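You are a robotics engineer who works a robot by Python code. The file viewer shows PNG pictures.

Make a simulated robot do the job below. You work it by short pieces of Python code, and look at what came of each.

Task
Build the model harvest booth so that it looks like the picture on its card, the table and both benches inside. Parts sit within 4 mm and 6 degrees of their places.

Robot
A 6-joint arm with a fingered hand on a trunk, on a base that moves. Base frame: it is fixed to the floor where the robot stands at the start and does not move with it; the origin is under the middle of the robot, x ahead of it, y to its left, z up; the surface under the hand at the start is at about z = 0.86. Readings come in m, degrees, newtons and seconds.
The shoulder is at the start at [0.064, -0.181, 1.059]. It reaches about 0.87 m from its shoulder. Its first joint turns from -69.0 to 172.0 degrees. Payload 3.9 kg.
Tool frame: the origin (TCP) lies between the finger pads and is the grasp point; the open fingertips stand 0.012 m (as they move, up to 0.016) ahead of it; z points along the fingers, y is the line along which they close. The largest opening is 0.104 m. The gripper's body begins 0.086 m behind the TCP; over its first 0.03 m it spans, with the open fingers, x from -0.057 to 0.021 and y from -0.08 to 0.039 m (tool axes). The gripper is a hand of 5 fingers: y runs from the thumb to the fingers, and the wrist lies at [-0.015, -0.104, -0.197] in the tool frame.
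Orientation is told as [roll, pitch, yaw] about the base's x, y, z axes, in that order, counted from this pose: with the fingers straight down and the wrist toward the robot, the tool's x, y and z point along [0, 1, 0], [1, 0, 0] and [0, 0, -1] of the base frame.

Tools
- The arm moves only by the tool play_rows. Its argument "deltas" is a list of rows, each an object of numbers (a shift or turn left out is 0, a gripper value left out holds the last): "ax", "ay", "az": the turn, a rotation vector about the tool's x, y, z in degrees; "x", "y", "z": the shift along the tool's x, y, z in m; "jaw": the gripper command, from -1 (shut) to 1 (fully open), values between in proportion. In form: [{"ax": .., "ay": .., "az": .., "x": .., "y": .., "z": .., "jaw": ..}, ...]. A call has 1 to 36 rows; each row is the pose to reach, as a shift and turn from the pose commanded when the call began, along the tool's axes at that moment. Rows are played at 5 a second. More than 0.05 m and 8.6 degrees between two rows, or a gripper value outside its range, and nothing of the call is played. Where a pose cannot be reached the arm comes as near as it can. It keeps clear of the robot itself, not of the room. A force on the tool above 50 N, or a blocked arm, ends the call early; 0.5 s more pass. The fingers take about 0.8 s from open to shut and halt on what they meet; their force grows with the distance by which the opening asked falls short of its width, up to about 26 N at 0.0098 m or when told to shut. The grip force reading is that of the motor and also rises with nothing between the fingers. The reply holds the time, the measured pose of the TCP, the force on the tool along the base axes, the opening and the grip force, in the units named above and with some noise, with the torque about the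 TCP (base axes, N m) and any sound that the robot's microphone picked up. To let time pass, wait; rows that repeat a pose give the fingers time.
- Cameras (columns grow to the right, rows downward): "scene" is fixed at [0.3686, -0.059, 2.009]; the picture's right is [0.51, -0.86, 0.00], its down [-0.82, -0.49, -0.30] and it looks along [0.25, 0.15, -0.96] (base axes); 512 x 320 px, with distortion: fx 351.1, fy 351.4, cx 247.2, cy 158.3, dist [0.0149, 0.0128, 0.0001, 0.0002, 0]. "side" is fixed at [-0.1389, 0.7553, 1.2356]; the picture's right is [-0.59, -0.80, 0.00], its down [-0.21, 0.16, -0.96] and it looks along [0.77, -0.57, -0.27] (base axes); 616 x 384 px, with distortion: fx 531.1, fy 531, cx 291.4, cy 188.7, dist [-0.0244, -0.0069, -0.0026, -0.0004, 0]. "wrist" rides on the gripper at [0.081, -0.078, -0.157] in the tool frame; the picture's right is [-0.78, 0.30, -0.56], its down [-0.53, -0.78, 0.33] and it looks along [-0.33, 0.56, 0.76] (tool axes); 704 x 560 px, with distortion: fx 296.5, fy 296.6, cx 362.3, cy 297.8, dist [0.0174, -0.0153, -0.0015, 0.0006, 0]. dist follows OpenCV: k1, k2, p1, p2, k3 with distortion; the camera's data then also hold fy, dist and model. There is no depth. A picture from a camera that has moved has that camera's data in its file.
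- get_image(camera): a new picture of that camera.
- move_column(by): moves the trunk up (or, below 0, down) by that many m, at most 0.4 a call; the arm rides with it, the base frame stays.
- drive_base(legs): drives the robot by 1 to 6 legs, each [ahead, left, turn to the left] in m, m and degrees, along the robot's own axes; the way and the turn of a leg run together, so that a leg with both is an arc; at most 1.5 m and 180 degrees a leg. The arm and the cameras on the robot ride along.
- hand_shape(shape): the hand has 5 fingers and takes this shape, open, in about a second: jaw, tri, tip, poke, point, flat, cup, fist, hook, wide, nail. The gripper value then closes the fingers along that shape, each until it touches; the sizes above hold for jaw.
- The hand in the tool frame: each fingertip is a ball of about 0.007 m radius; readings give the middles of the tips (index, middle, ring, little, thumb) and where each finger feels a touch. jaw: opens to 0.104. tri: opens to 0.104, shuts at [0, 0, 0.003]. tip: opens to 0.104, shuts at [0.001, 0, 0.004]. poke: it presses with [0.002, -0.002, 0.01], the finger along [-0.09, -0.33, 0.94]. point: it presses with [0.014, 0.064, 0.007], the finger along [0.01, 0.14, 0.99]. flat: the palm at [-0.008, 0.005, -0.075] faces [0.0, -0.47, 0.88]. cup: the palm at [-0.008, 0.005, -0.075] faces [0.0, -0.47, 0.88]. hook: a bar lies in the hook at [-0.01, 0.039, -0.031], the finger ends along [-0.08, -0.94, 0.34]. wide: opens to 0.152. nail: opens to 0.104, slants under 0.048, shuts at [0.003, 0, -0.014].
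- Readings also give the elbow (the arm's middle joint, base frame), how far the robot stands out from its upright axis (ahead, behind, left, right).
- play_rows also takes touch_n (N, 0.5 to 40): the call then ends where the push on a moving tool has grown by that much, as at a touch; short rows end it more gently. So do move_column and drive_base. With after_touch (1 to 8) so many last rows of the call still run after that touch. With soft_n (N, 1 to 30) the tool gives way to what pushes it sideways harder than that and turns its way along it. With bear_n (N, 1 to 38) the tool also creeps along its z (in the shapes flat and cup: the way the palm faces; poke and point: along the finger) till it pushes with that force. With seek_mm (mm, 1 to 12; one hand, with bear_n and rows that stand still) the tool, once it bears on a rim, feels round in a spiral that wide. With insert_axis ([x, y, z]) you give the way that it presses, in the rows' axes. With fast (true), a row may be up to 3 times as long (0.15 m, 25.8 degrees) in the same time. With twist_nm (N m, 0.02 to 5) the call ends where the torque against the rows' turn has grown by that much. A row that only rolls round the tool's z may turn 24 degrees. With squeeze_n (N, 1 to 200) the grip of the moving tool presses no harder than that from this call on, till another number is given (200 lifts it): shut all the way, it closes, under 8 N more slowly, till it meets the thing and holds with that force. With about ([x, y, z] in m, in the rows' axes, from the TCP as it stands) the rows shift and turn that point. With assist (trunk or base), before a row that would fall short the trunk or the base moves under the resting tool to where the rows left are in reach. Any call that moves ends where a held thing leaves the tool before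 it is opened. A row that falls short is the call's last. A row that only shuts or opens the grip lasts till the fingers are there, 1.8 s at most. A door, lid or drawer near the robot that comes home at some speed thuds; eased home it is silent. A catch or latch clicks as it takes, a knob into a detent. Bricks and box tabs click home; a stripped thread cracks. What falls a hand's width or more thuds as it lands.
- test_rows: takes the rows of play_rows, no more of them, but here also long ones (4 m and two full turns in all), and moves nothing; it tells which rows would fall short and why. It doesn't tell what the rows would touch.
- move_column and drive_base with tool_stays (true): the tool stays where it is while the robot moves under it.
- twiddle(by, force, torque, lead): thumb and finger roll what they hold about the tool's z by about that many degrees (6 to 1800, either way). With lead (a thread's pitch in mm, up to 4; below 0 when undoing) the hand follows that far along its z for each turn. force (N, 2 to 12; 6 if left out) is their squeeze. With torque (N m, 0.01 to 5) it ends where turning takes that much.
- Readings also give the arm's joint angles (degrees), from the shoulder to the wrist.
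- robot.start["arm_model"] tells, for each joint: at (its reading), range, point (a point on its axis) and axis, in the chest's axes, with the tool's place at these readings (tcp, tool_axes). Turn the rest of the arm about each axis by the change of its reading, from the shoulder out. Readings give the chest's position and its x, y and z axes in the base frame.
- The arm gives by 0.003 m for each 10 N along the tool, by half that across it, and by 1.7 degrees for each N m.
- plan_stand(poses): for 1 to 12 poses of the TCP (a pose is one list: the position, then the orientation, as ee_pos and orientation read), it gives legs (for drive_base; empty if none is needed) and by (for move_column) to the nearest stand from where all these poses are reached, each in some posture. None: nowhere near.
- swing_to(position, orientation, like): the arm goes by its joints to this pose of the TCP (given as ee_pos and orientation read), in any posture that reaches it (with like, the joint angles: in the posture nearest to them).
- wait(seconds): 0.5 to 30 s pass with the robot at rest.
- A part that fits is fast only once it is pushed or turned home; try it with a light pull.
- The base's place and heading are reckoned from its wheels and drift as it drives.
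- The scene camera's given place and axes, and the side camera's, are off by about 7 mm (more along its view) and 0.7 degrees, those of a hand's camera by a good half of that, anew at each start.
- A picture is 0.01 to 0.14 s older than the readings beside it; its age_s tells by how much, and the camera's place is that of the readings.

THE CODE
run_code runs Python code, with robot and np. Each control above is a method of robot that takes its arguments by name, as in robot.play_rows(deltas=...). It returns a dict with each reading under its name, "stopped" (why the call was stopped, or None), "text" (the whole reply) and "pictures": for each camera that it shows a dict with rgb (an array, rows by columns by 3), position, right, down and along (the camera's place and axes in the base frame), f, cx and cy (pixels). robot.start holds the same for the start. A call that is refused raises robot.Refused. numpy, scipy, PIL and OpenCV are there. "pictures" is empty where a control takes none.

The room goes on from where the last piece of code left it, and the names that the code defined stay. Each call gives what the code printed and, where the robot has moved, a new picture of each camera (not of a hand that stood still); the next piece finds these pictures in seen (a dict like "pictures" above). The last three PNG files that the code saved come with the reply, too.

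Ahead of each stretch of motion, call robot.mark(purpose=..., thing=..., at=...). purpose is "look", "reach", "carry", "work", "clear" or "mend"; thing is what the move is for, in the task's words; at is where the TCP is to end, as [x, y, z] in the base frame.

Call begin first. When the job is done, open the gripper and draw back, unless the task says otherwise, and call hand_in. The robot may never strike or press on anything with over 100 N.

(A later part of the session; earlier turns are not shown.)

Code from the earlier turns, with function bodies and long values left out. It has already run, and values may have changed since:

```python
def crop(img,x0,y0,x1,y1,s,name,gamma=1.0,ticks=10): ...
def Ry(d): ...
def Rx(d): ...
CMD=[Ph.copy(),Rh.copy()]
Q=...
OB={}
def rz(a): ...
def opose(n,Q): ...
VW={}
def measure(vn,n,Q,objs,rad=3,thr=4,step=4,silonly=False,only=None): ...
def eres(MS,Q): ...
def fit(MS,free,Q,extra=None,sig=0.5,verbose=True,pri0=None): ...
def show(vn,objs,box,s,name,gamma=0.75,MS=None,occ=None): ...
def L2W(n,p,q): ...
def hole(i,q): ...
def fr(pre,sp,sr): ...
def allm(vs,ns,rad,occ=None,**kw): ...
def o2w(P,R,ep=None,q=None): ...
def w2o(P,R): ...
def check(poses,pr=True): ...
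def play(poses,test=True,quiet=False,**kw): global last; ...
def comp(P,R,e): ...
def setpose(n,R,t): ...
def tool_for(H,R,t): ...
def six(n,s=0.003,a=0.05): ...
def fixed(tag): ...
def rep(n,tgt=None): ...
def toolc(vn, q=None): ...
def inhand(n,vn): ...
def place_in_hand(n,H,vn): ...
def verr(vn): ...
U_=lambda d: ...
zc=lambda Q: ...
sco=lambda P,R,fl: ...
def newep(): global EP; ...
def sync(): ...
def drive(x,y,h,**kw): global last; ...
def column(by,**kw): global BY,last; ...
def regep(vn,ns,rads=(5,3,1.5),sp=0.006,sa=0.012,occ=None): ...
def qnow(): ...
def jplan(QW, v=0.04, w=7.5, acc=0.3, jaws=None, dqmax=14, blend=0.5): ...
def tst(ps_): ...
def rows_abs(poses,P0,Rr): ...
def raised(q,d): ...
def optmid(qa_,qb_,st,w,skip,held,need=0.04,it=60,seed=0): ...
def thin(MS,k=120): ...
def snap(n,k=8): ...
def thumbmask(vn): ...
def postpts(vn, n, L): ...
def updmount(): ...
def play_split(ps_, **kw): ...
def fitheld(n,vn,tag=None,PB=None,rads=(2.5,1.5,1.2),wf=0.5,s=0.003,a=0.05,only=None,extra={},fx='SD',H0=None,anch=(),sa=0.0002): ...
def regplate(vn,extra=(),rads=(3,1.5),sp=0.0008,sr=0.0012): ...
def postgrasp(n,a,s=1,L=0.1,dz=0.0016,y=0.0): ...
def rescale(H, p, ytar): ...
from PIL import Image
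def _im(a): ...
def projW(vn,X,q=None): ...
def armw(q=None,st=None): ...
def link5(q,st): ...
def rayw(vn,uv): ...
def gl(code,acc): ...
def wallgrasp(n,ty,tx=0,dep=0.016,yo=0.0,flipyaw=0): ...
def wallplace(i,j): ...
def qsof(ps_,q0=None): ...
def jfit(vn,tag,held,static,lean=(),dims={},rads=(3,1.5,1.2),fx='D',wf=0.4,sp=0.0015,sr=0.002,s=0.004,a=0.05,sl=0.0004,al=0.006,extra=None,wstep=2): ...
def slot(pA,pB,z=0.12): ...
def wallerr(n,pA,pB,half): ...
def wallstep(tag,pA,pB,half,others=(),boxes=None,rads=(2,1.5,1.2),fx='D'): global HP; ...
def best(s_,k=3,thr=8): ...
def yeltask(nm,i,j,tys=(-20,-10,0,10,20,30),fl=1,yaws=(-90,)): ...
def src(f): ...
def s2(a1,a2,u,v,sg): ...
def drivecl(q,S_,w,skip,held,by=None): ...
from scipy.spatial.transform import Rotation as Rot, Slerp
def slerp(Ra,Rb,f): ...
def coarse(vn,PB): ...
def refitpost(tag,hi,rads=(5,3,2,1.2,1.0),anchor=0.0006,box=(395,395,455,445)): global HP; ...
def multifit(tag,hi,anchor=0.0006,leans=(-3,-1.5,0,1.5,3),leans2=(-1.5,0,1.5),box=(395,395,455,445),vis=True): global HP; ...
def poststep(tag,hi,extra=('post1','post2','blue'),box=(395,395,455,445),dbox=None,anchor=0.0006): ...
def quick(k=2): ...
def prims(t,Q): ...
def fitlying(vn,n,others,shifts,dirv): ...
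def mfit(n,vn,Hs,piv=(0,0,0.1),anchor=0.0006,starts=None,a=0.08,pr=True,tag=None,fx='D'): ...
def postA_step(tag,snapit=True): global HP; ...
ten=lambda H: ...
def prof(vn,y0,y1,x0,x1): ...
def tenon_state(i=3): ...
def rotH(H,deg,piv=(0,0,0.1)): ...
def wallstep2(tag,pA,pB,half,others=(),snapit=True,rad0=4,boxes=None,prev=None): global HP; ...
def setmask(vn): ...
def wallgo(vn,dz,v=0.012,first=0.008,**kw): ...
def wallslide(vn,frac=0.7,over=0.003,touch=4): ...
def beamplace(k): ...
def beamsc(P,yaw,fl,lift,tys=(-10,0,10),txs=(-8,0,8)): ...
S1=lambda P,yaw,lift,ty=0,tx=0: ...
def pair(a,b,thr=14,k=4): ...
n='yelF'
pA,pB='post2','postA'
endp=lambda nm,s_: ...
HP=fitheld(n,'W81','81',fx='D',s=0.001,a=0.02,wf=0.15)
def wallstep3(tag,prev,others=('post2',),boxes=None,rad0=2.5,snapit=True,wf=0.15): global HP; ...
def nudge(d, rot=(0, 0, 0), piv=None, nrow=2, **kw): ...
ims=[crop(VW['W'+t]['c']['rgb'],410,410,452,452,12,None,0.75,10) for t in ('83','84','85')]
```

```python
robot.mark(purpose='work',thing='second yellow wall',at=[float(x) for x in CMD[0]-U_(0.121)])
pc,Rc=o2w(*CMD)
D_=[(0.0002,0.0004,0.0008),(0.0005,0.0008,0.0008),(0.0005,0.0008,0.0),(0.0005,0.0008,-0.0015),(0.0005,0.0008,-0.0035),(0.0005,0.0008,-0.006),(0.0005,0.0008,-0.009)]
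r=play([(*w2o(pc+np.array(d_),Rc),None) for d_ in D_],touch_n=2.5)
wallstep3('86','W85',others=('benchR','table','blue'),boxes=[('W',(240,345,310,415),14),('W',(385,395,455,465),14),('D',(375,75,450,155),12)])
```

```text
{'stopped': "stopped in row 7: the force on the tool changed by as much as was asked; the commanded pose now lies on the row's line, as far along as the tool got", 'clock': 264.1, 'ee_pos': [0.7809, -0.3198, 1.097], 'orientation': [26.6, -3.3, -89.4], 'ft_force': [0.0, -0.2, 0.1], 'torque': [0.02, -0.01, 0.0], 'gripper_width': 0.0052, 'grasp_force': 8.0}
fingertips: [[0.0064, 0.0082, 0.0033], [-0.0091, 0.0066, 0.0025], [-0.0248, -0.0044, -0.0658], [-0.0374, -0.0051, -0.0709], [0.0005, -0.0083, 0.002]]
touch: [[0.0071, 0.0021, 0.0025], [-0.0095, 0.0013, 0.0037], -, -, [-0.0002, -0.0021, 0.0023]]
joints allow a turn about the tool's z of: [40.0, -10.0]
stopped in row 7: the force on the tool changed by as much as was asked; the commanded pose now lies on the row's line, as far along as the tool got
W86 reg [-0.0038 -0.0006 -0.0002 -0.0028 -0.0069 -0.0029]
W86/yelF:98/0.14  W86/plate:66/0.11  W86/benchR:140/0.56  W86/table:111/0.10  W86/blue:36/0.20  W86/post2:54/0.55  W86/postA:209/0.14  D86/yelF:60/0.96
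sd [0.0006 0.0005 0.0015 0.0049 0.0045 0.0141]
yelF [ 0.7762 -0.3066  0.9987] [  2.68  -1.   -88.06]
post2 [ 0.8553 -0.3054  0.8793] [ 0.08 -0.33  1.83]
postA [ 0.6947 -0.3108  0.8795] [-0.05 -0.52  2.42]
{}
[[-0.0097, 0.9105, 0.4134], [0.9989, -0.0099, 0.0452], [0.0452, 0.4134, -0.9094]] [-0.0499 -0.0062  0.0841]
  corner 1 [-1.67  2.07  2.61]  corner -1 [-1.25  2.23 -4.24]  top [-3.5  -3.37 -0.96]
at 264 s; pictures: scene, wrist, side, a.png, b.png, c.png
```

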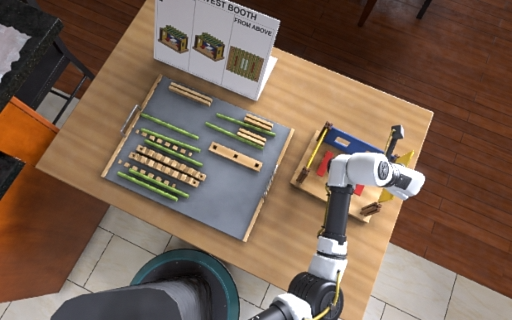

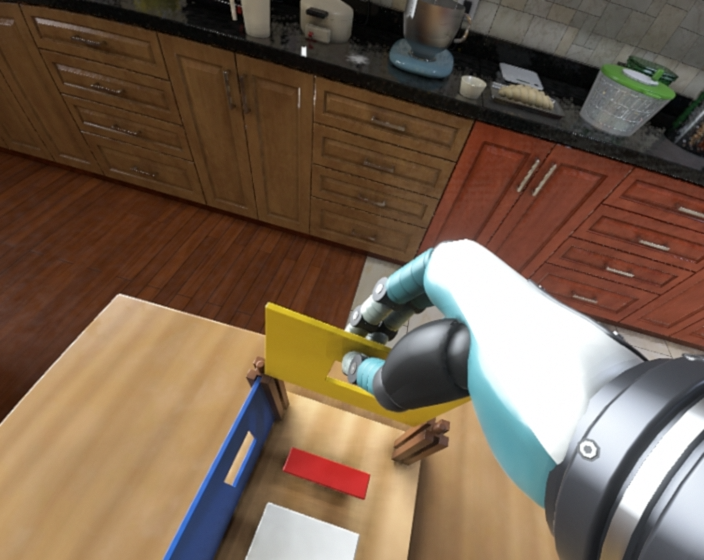

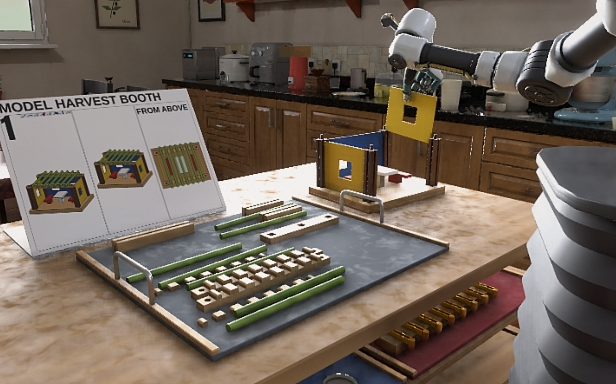

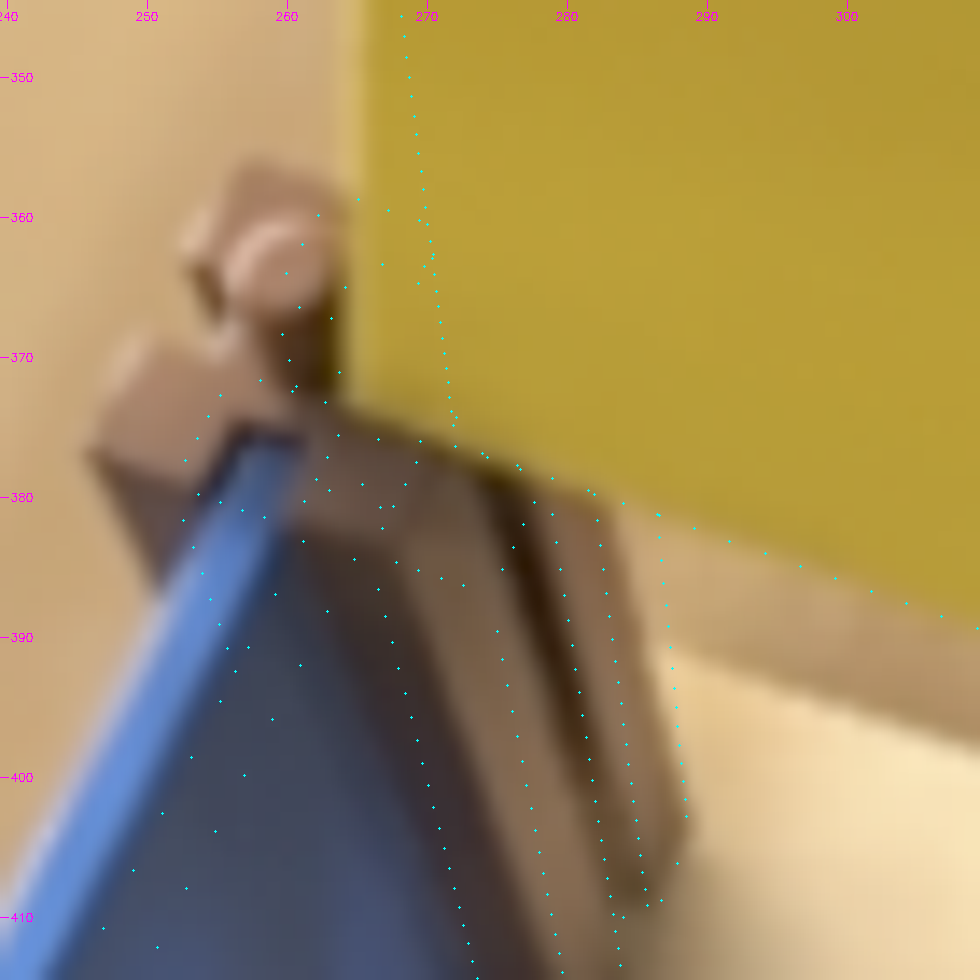

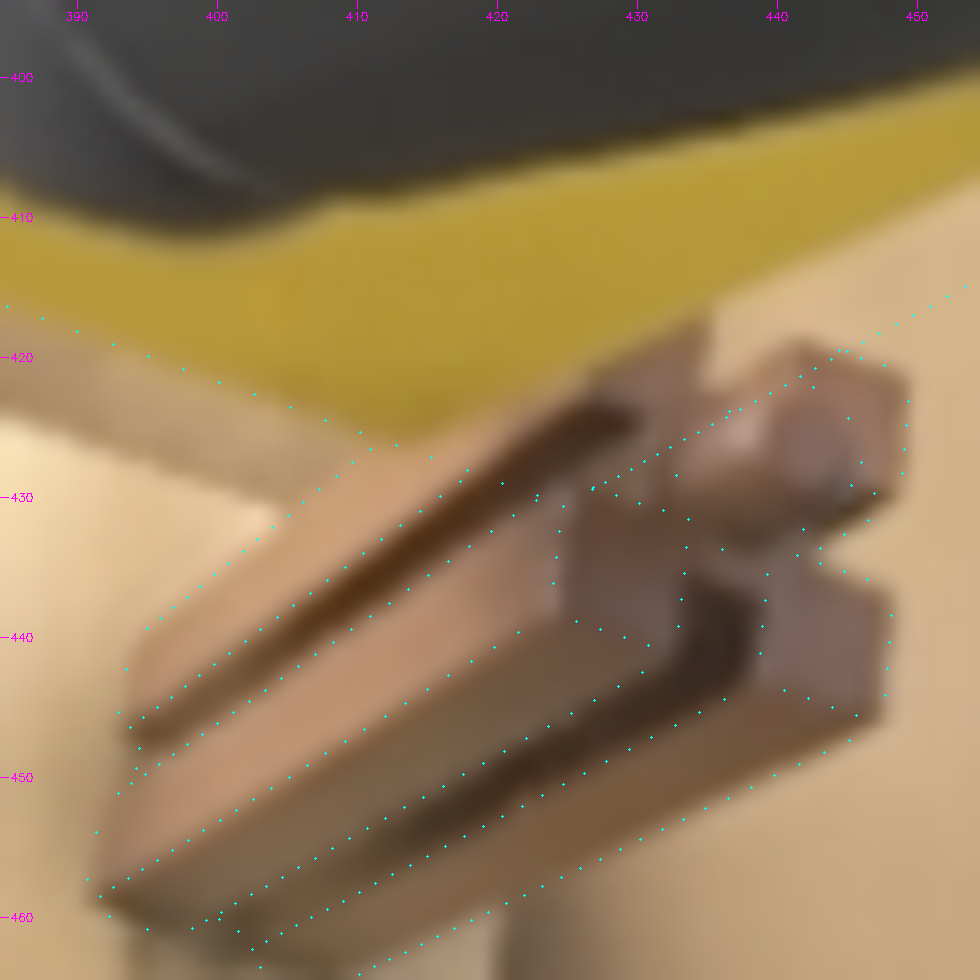

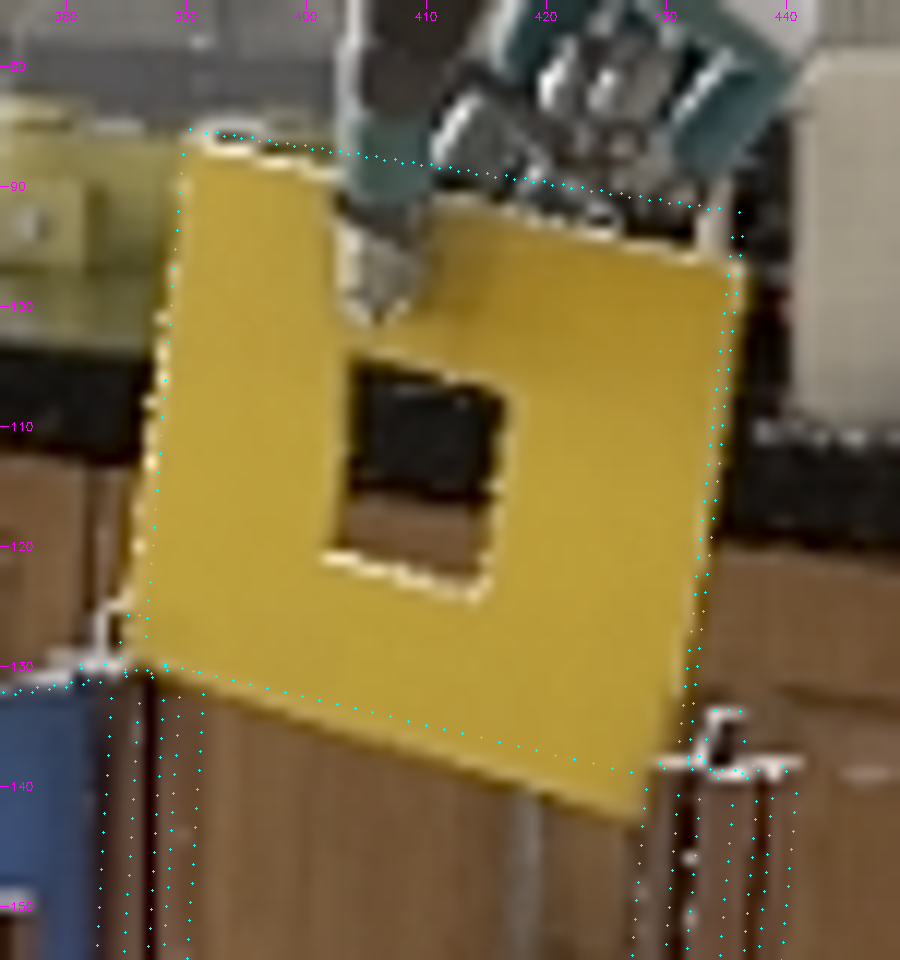

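```python
vn='W86'
for i in range(6): Q['W86:%d'%i]=Q['W85:%d'%i]
setpose('post2',Ry(2.8)@rz(Q['plate.a']),hole(2,Q)); setpose('postA',rz(Q['plate.a']),hole(3,Q))
H86=rotH(HP,(0,0,0),piv=(0,0,0.1))
def fitwall(vn,tag,Hs,degs):
    out=[]
    for dg in degs:
        place_in_hand(n,rotH(Hs,(0,dg,0),piv=(0,0.01,0.1)),vn)
        for rad in (4,2.5,1.5):
            M_=allm([vn],[n],rad,step=2,silonly=rad>2)+allm(['D'+tag],[n],1.5,step=2,silonly=True); M_[-1]['w']*=0.3; fit(M_,six(n,0.002,0.03),Q,verbose=False)
        M_=allm([vn],[n],1.0,step=2); e_=np.concatenate(eres(M_,Q)); w_=np.concatenate([m['w'] for m in M_])
        out.append((float((w_*np.exp(-e_**2/0.32)).sum()),inhand(n,vn)))
    print([round(o_[0]) for o_ in out]); out.sort(key=lambda x:-x[0]); place_in_hand(n,out[0][1],vn); return out[0][1]
for rad in (3,1.5):
    M_=allm([vn],['plate','postA','benchR','table'],rad,step=2); fit(M_,fr(vn+':',0.003,0.004),Q,verbose=False)
HP=fitwall(vn,'86',HP,(-6,-4,-2,2,4,6))
for rad in (4,2.5,1.5):
    M_=allm([vn],['post2'],rad,step=1.5,silonly=rad>2,occ=['post2',n]); fit(M_,six('post2',0.0005,0.03),Q,verbose=False)
HP=jfit(vn,'86',n,['plate','benchR','table'],lean=[pA,pB],rads=(1.5,1.2),fx='D',sp=0.003,sr=0.004,wstep=1.5,wf=0.3,sl=0.0003,al=0.01)
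print(np.round(HP[0],4).tolist(),HP[1]); wallerr(n,pA,pB,Q['wY'])
show(vn,[n,pA,pB,'plate'],(230,290,480,480),5,'a.png'); show('D86',[n,pA,pB,'post1'],(305,75,450,195),8,'b.png')
```

```text
[63, 69, 70, 97, 94, 109]
W86 reg [-0.0039 -0.0007  0.0001 -0.0022 -0.0073 -0.0006]
W86/yelF:166/0.11  W86/plate:68/0.11  W86/benchR:143/0.54  W86/table:111/0.12  W86/post2:135/0.17  W86/postA:222/0.13  D86/yelF:83/0.35
sd [0.0002 0.0002 0.0004 0.0018 0.0019 0.0026]
yelF [ 0.7842 -0.3078  0.9948] [  6.67  -0.87 -86.68]
post2 [ 0.8549 -0.3051  0.8793] [0.57 3.11 2.87]
postA [ 0.6949 -0.3111  0.8794] [-0.08 -0.5   2.38]
{}
[[0.009, 0.937, 0.3491], [0.9984, -0.0282, 0.0499], [0.0566, 0.3481, -0.9357]] [-0.045  -0.0051  0.0913]
  corner 1 [-2.67  6.03  3.86]  corner -1 [  1.68   7.09 -13.17]  top [-1.89 -7.2  -5.47]
at 264 s; pictures: a.png, b.png
```

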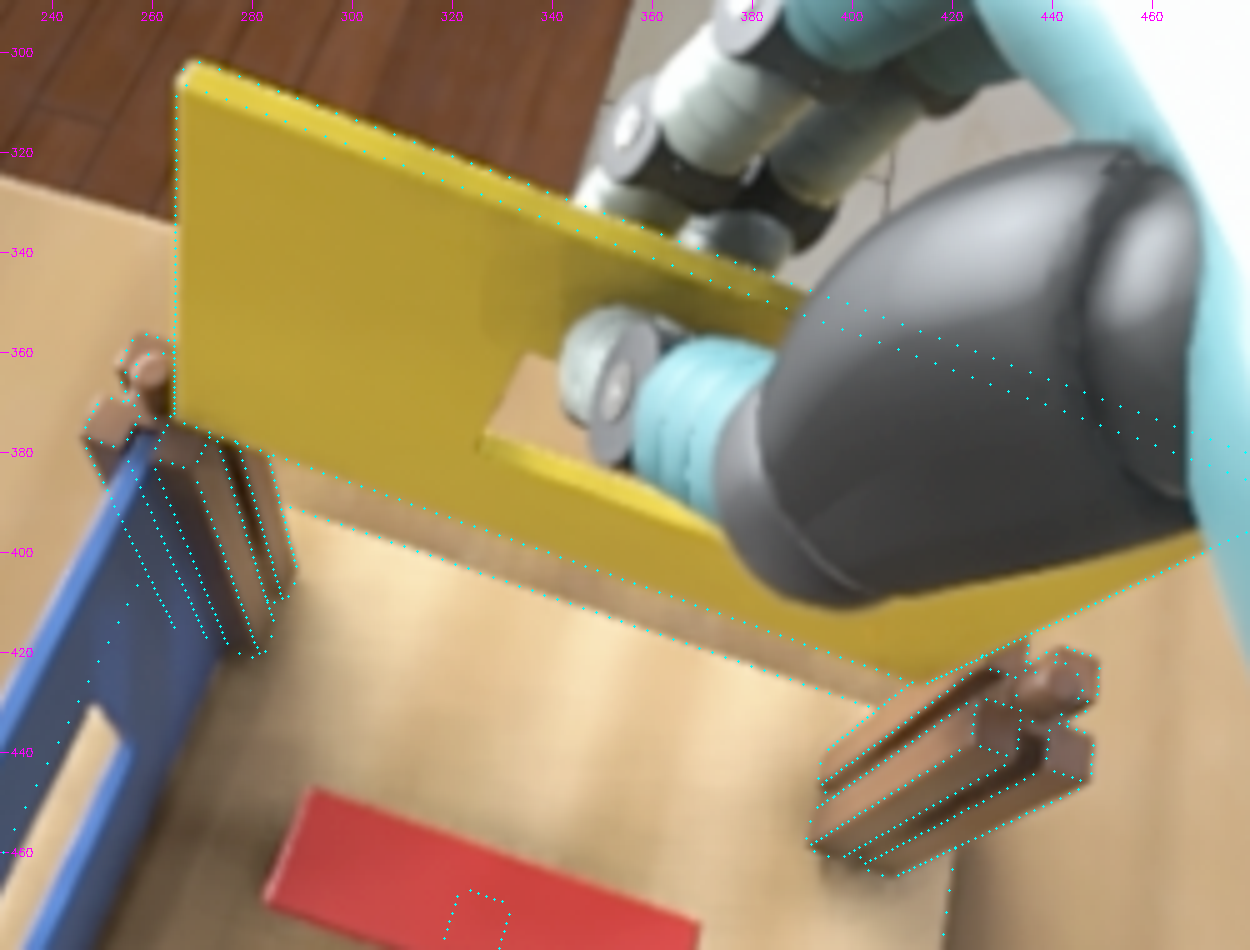

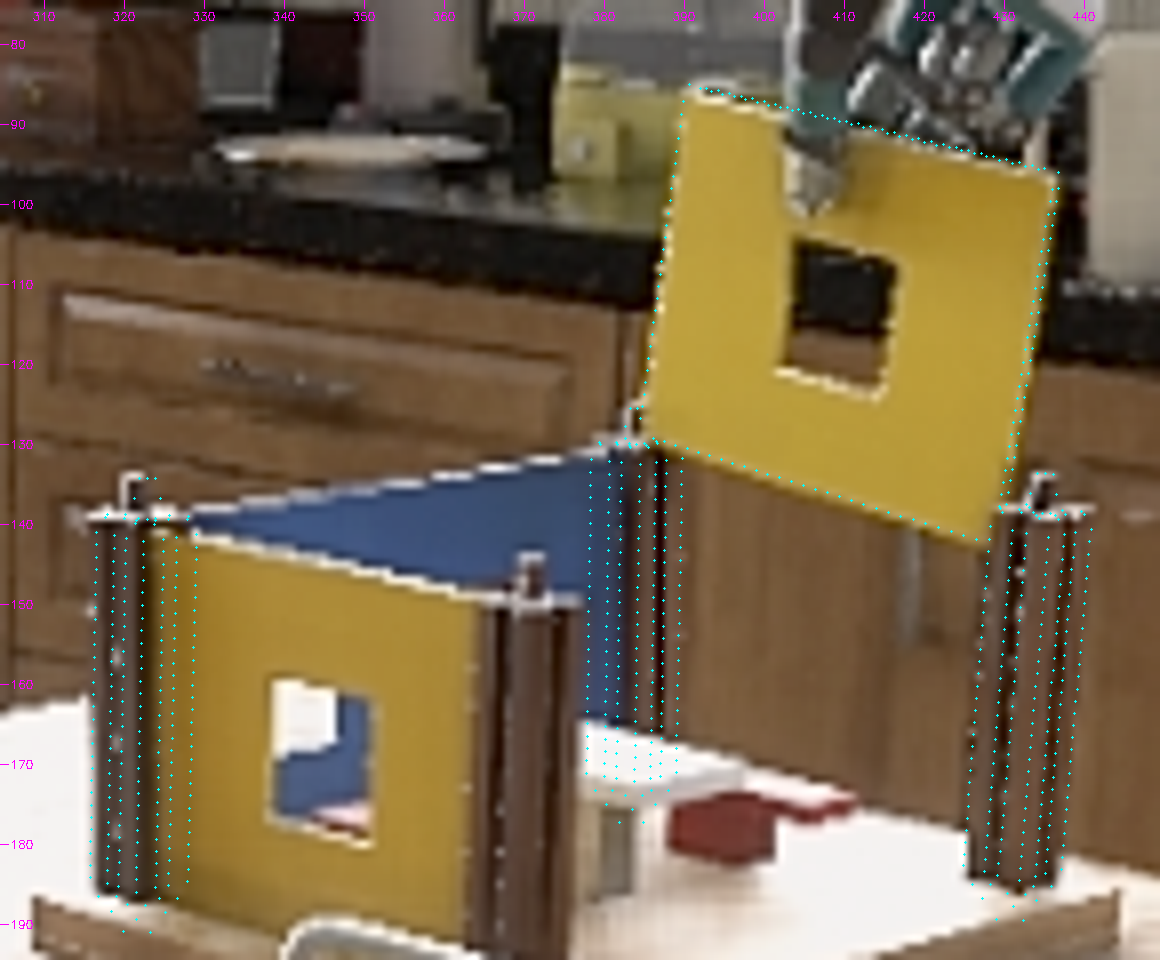

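```python
Ro,to=opose(n,Q); e86=verr('W86'); cb=L2W(n,(0,Q['wY'],0),Q)
Rn=rz(Q['plate.a']-np.pi/2); ux=Rn[:,1]; cb_nom=wallplace(2,3)+U_(0.12)+ux*Q['wY']; print((cb-cb_nom)*1000)
Rt=Rn@Rx(1.6)
ps_=[]
for t,f,dz in ((0,0.12,0.001),(0,0.28,0.003),(0.1,0.35,0.005),(0.35,0.4,0.006),(0.6,0.4,0.007),(0.85,0.45,0.0075),(1,0.55,0.0075),(1,0.8,0.0075)):
    Rr=Rot.from_rotvec(Rot.from_matrix(Rt@Ro.T).as_rotvec()*t).as_matrix()@Ro
    c_=cb+(cb_nom-cb)*f; c_[2]=cb[2]+dz
    ps_.append((*w2o(*comp(*tool_for(HP,Rr,c_-Rr@np.array([0,Q['wY'],0])),e86)),None))
    print(np.round((ps_[-1][0]-CMD[0])*1000,1),'front corner',np.round((c_-Rr@np.array([0,2*Q['wY'],0])-(cb_nom-2*Q['wY']*ux))*1000,1))
check(ps_)
robot.mark(purpose='mend',thing='second yellow wall',at=[float(x) for x in ps_[-1][0]])
r=play(ps_,touch_n=3)
vn='W87'; snap(vn); fixed('87'); setmask(vn)
for i in range(6): Q['W87:%d'%i]=Q['W85:%d'%i]
setpose('post2',rz(Q['plate.a']),hole(2,Q)); place_in_hand(n,HP,vn)
for rad in (3,1.5):
    M_=allm([vn],['plate','postA','benchR','table'],rad,step=2); fit(M_,fr(vn+':',0.003,0.004),Q,verbose=False)
HP=fitwall(vn,'87',HP,(-6,-4,-2,0,2))
show(vn,[n,pA,pB,'plate','blue'],(230,290,480,480),5,'a.png'); show('D87',[n,pA,pB,'post1'],(305,70,450,195),8,'b.png')
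```

```text
[8.7047 2.8851 3.8612]
[-1.1 -0.3  1. ] front corner [  8.8  -1.4 -12.2]
[-2.5 -0.8  3. ] front corner [  7.4  -1.8 -10.2]
[-2.2 -0.9  5.7] front corner [ 6.7 -1.6 -6.9]
[-0.6 -0.9  8.3] front corner [ 5.9 -0.8 -2.7]
[ 1.6 -0.7 10.8] front corner [5.6 0.2 1.6]
[ 3.3 -0.7 12.8] front corner [4.9 1.  5.3]
[ 3.7 -0.9 13.7] front corner [4.  1.3 7.3]
[ 1.5 -1.6 13.7] front corner [1.8 0.6 7.3]
rows 8 margin 23 slack 0.061 elbow z 1.179 max dq 4 err 0.0000 end q [ 33.  56.   0.  62.   3. -92. 102.]
{'stopped': None, 'clock': 266.2, 'ee_pos': [0.7827, -0.3202, 1.1098], 'orientation': [21.8, -2.6, -90.5], 'ft_force': [0.5, -0.2, -0.6], 'torque': [0.02, 0.0, 0.01], 'gripper_width': 0.0044, 'grasp_force': 7.3}
fingertips: [[0.0078, 0.0056, 0.0031], [-0.0091, 0.0066, 0.0025], [-0.0248, -0.0044, -0.0658], [-0.0374, -0.0051, -0.0709], [-0.0003, -0.0089, 0.0017]]
touch: [[0.0077, 0.0004, 0.0032], [-0.0094, 0.0018, 0.0032], -, -, [0.0002, -0.0023, 0.0022]]
joints allow a turn about the tool's z of: [30.0, -20.0]
[77, 84, 93, 95, 96]
at 266 s; pictures: scene, wrist, side, a.png, b.png
```

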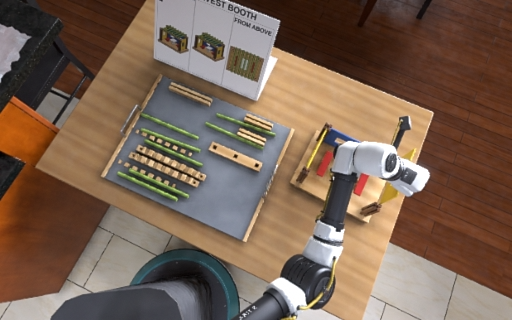

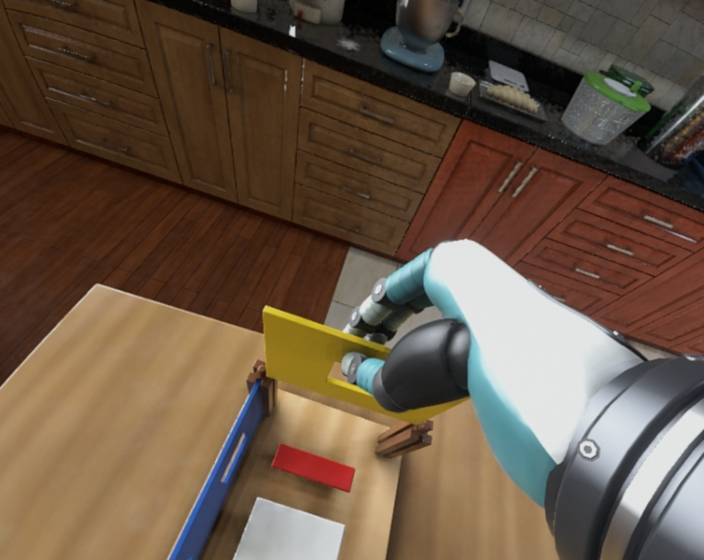

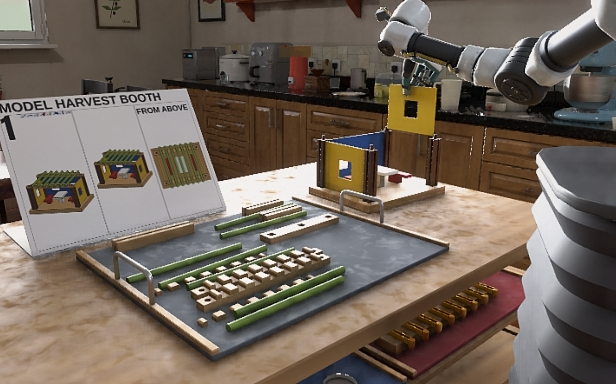

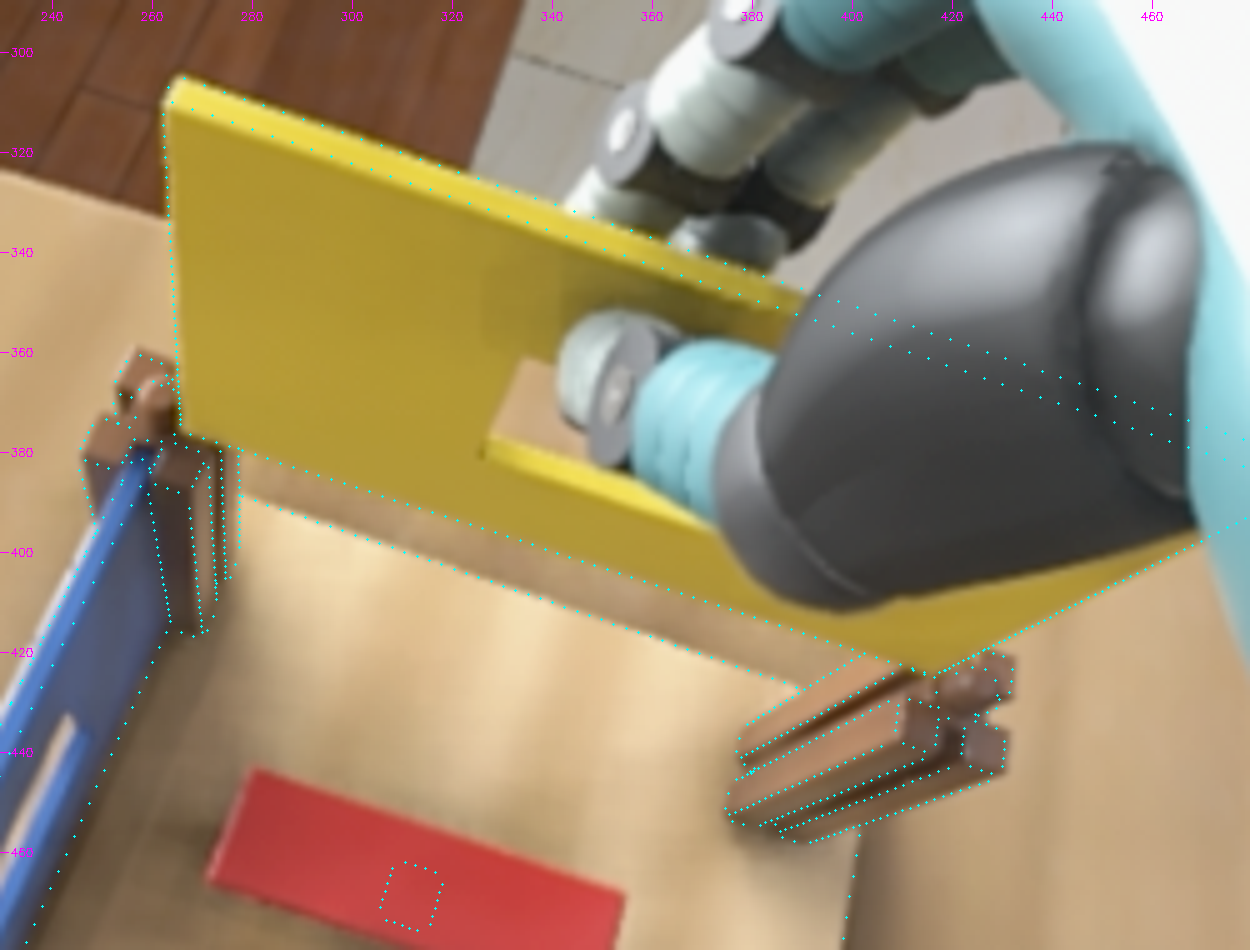

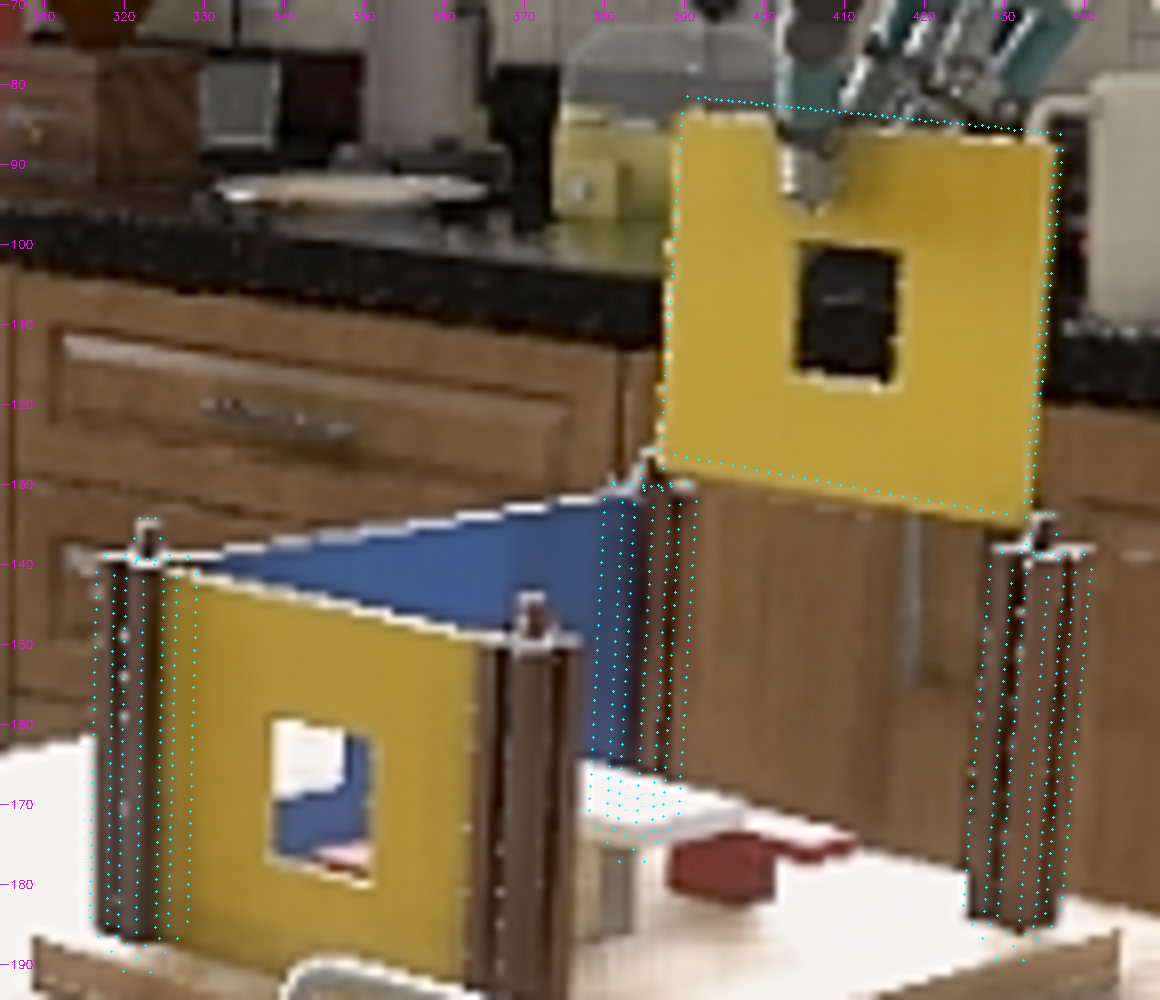

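```python
def wallfit2(tag,others=('benchR','table'),dims={},wf=1.0):
    global HP
    vn='W'+tag
    for rad in (2.5,1.5,1.2):
        M_=allm([vn],[n],min(rad,1.5),step=1.5)+allm([vn],['plate',pA,pB]+list(others),min(rad,1.5),step=1.5)
        for m in M_:
            if m['o'] in others: m['w']=m['w']*0.4
        F_=[measure('D'+tag,n,Q,list(OB),rad,step=1,silonly=True)]; F_[0]['w']=F_[0]['w']*wf
        sd=fit(M_+F_,{**fr(vn+':',0.003,0.004),**six(n,0.004,0.05),**six(pA,0.0002,0.005),**six(pB,0.0002,0.005),**dims},Q,verbose=False)
    M_+=F_
    print(vn,'reg',np.round([Q['%s:%d'%(vn,i)] for i in range(6)],4),'  '.join('%s/%s:%d/%.2f'%(m['v'],m['o'],len(m['w']),np.median(np.abs(e_))) for m,e_ in zip(M_,eres(M_,Q))))
    for o_ in (n,pA,pB): rep(o_)
    print({k:round(Q[k],5) for k in dims}); HP=inhand(n,vn); print(np.round(HP[0],4).tolist(),HP[1]); wallerr(n,pA,pB,Q['wY'])
wallfit2('87')
sv={k:Q[k] for k in ('wY','wH')}
wallfit2('87',dims={'wY':0.001,'wH':0.002})
show('W87',[n,pA,pB,'blue'],(235,350,305,420),14,'a.png'); show('W87',[n,pA,pB],(370,395,440,465),14,'b.png'); show('D87',[n,pA,pB],(375,75,450,155),12,'c.png')
```

```text
W87 reg [-0.0027 -0.0026 -0.0006 -0.0046 -0.0022 -0.0012] W87/yelF:156/0.20  W87/plate:102/0.11  W87/post2:133/0.19  W87/postA:217/0.17  W87/benchR:153/0.58  W87/table:179/0.22  D87/yelF:172/0.17
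yelF [ 0.7755 -0.308   1.0066] [  0.24  -0.36 -86.69]
post2 [ 0.8552 -0.3059  0.8794] [-0.03 -0.44  2.06]
postA [ 0.6949 -0.311   0.8794] [-0.15 -0.29  2.37]
{}
[[0.0316, 0.9284, 0.3702], [0.9978, -0.051, 0.0429], [0.0587, 0.3681, -0.9279]] [-0.0471 -0.0043  0.0913]
  corner 1 [-2.24  1.17  7.43]  corner -1 [1.82 1.22 6.81]  top [-0.93  0.68  7.12]
W87 reg [-0.0027 -0.0024 -0.0004 -0.0052 -0.0021 -0.0026] W87/yelF:148/0.12  W87/plate:102/0.13  W87/post2:132/0.22  W87/postA:218/0.16  W87/benchR:150/0.58  W87/table:119/0.19  D87/yelF:175/0.11
yelF [ 0.7755 -0.3081  1.0062] [  0.28  -0.53 -86.74]
post2 [ 0.8551 -0.3059  0.8793] [ 0.03 -0.39  2.3 ]
postA [ 0.6948 -0.3108  0.8794] [-0.14 -0.31  2.35]
{'wY': 0.07368, 'wH': 0.11875}
[[0.0328, 0.9287, 0.3693], [0.9979, -0.0514, 0.0406], [0.0567, 0.3672, -0.9284]] [-0.0471 -0.0041  0.0919]
  corner 1 [-2.23  1.32  7.11]  corner -1 [2.   1.38 6.39]  top [-1.19  0.74  6.75]
at 266 s; pictures: a.png, b.png, c.png
```

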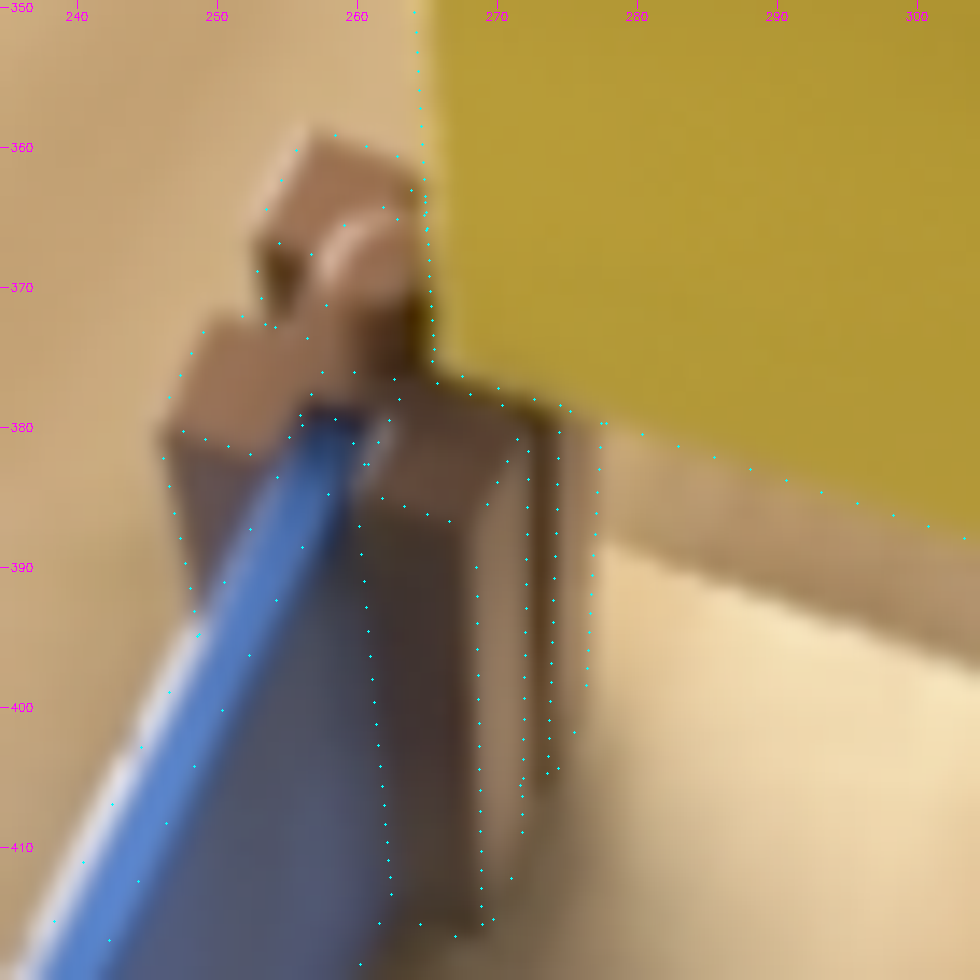

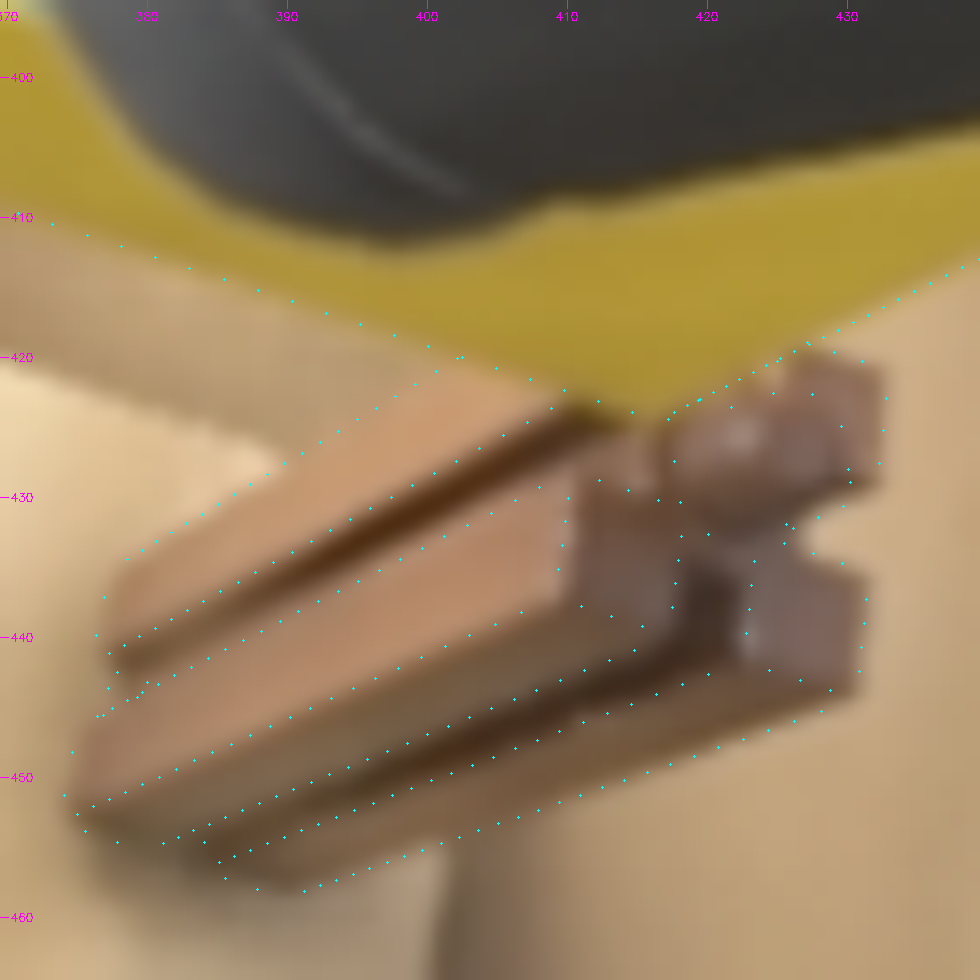

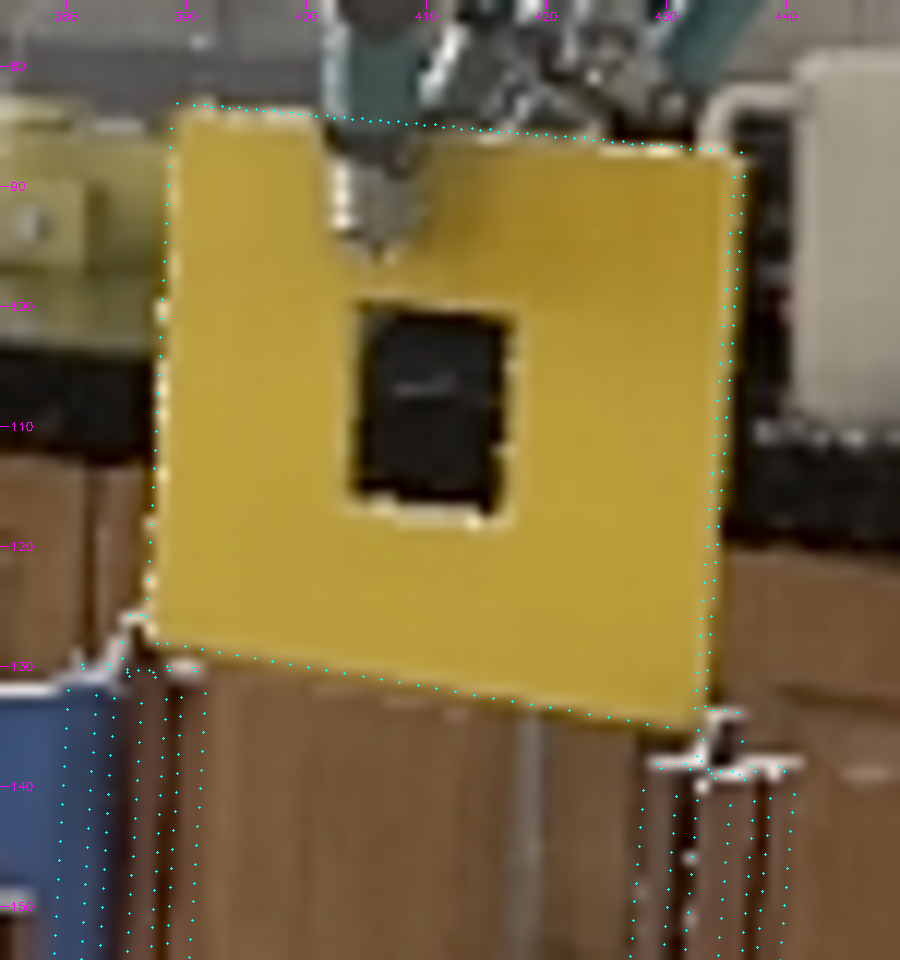

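```python
def wallto(vn,zf,zb,lat=0.0,along=0.0,nrow=3,lean=None,**kw):
    Rw,m=slot(pA,pB); tilt=np.degrees((zb-zf)/(2*Q['wY']))
    Ro,to=opose(n,Q); ln=Rot.from_matrix(Rw.T@Ro).as_rotvec()[1] if lean is None else lean
    Rt_=Rw@Rx(tilt)@Ry(np.degrees(ln))
    Pt,Rt=comp(*tool_for(HP,Rt_,m+Rw@np.array([lat,along,(zf+zb)/2])),verr(vn)); pc,Rc=o2w(*CMD)
    rot=np.degrees(Rot.from_matrix(Rt@Rc.T).as_rotvec()); print('move',np.round((Pt-pc)*1000,2),rot.round(2))
    return nudge(Pt-pc,rot,nrow=nrow,**kw)
def wallsee(tag,prev,degs=(0,),boxes=None,others=('benchR','table')):
    global HP
    vn='W'+tag; snap(vn); fixed(tag); setmask(vn)
    for i in range(6): Q['%s:%d'%(vn,i)]=Q['%s:%d'%(prev,i)]
    place_in_hand(n,HP,vn)
    for rad in (3,1.5):
        M_=allm([vn],['plate',pA,pB]+list(others),rad,step=2,silonly=rad>2); fit(M_,fr(vn+':',0.003,0.004),Q,verbose=False)
    HP=fitwall(vn,tag,HP,degs); wallfit2(tag,others)
    for b_,f_ in zip(boxes or [],'abc'): show(b_[0]+tag,[n,pA,pB,'blue'],b_[1],b_[2],f_+'.png')
robot.mark(purpose='carry',thing='second yellow wall',at=[float(x) for x in CMD[0]-U_(0.127)])
r=wallto('W87',0.002,0.0055,along=0.0003,touch_n=3)
BX=[('W',(235,345,305,415),14),('W',(378,395,448,465),14)]
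wallsee('88','W87',degs=(-1.5,0,1.5),boxes=BX)
```

```text
move [-2.96 -0.48 -2.84] [ 0.05 -1.07 -1.65]
{'stopped': None, 'clock': 267.1, 'ee_pos': [0.7792, -0.3212, 1.1068], 'orientation': [22.8, -2.5, -91.8], 'ft_force': [-0.1, 1.2, 1.0], 'torque': [-0.01, 0.0, 0.02], 'gripper_width': 0.0044, 'grasp_force': 6.6}
fingertips: [[0.0078, 0.0056, 0.0031], [-0.0091, 0.0066, 0.0025], [-0.0248, -0.0044, -0.0658], [-0.0374, -0.0051, -0.0709], [-0.0003, -0.0089, 0.0017]]
touch: [[0.008, 0.0008, 0.0037], [-0.0087, 0.0021, 0.0023], -, -, [-0.0002, -0.0028, 0.0032]]
joints allow a turn about the tool's z of: [30.0, -20.0]
[99, 98, 97]
W88 reg [-0.0025 -0.0007  0.0005 -0.0043 -0.003   0.    ] W88/yelF:156/0.24  W88/plate:68/0.07  W88/post2:137/0.14  W88/postA:203/0.16  W88/benchR:155/0.61  W88/table:178/0.19  D88/yelF:172/0.12
yelF [ 0.7743 -0.3088  1.0033] [  0.93  -0.32 -88.09]
post2 [ 0.8553 -0.3057  0.8792] [-0.04 -0.31  2.12]
postA [ 0.6949 -0.311   0.8794] [-0.09 -0.33  2.35]
{}
[[0.0302, 0.9262, 0.3759], [0.9978, -0.05, 0.043], [0.0586, 0.3737, -0.9257]] [-0.048  -0.004   0.0922]
  corner 1 [ 0.46 -0.15  5.02]  corner -1 [ 0.66 -0.14  2.63]  top [-0.09 -2.06  3.8 ]
at 267 s; pictures: scene, wrist, side, a.png, b.png
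```

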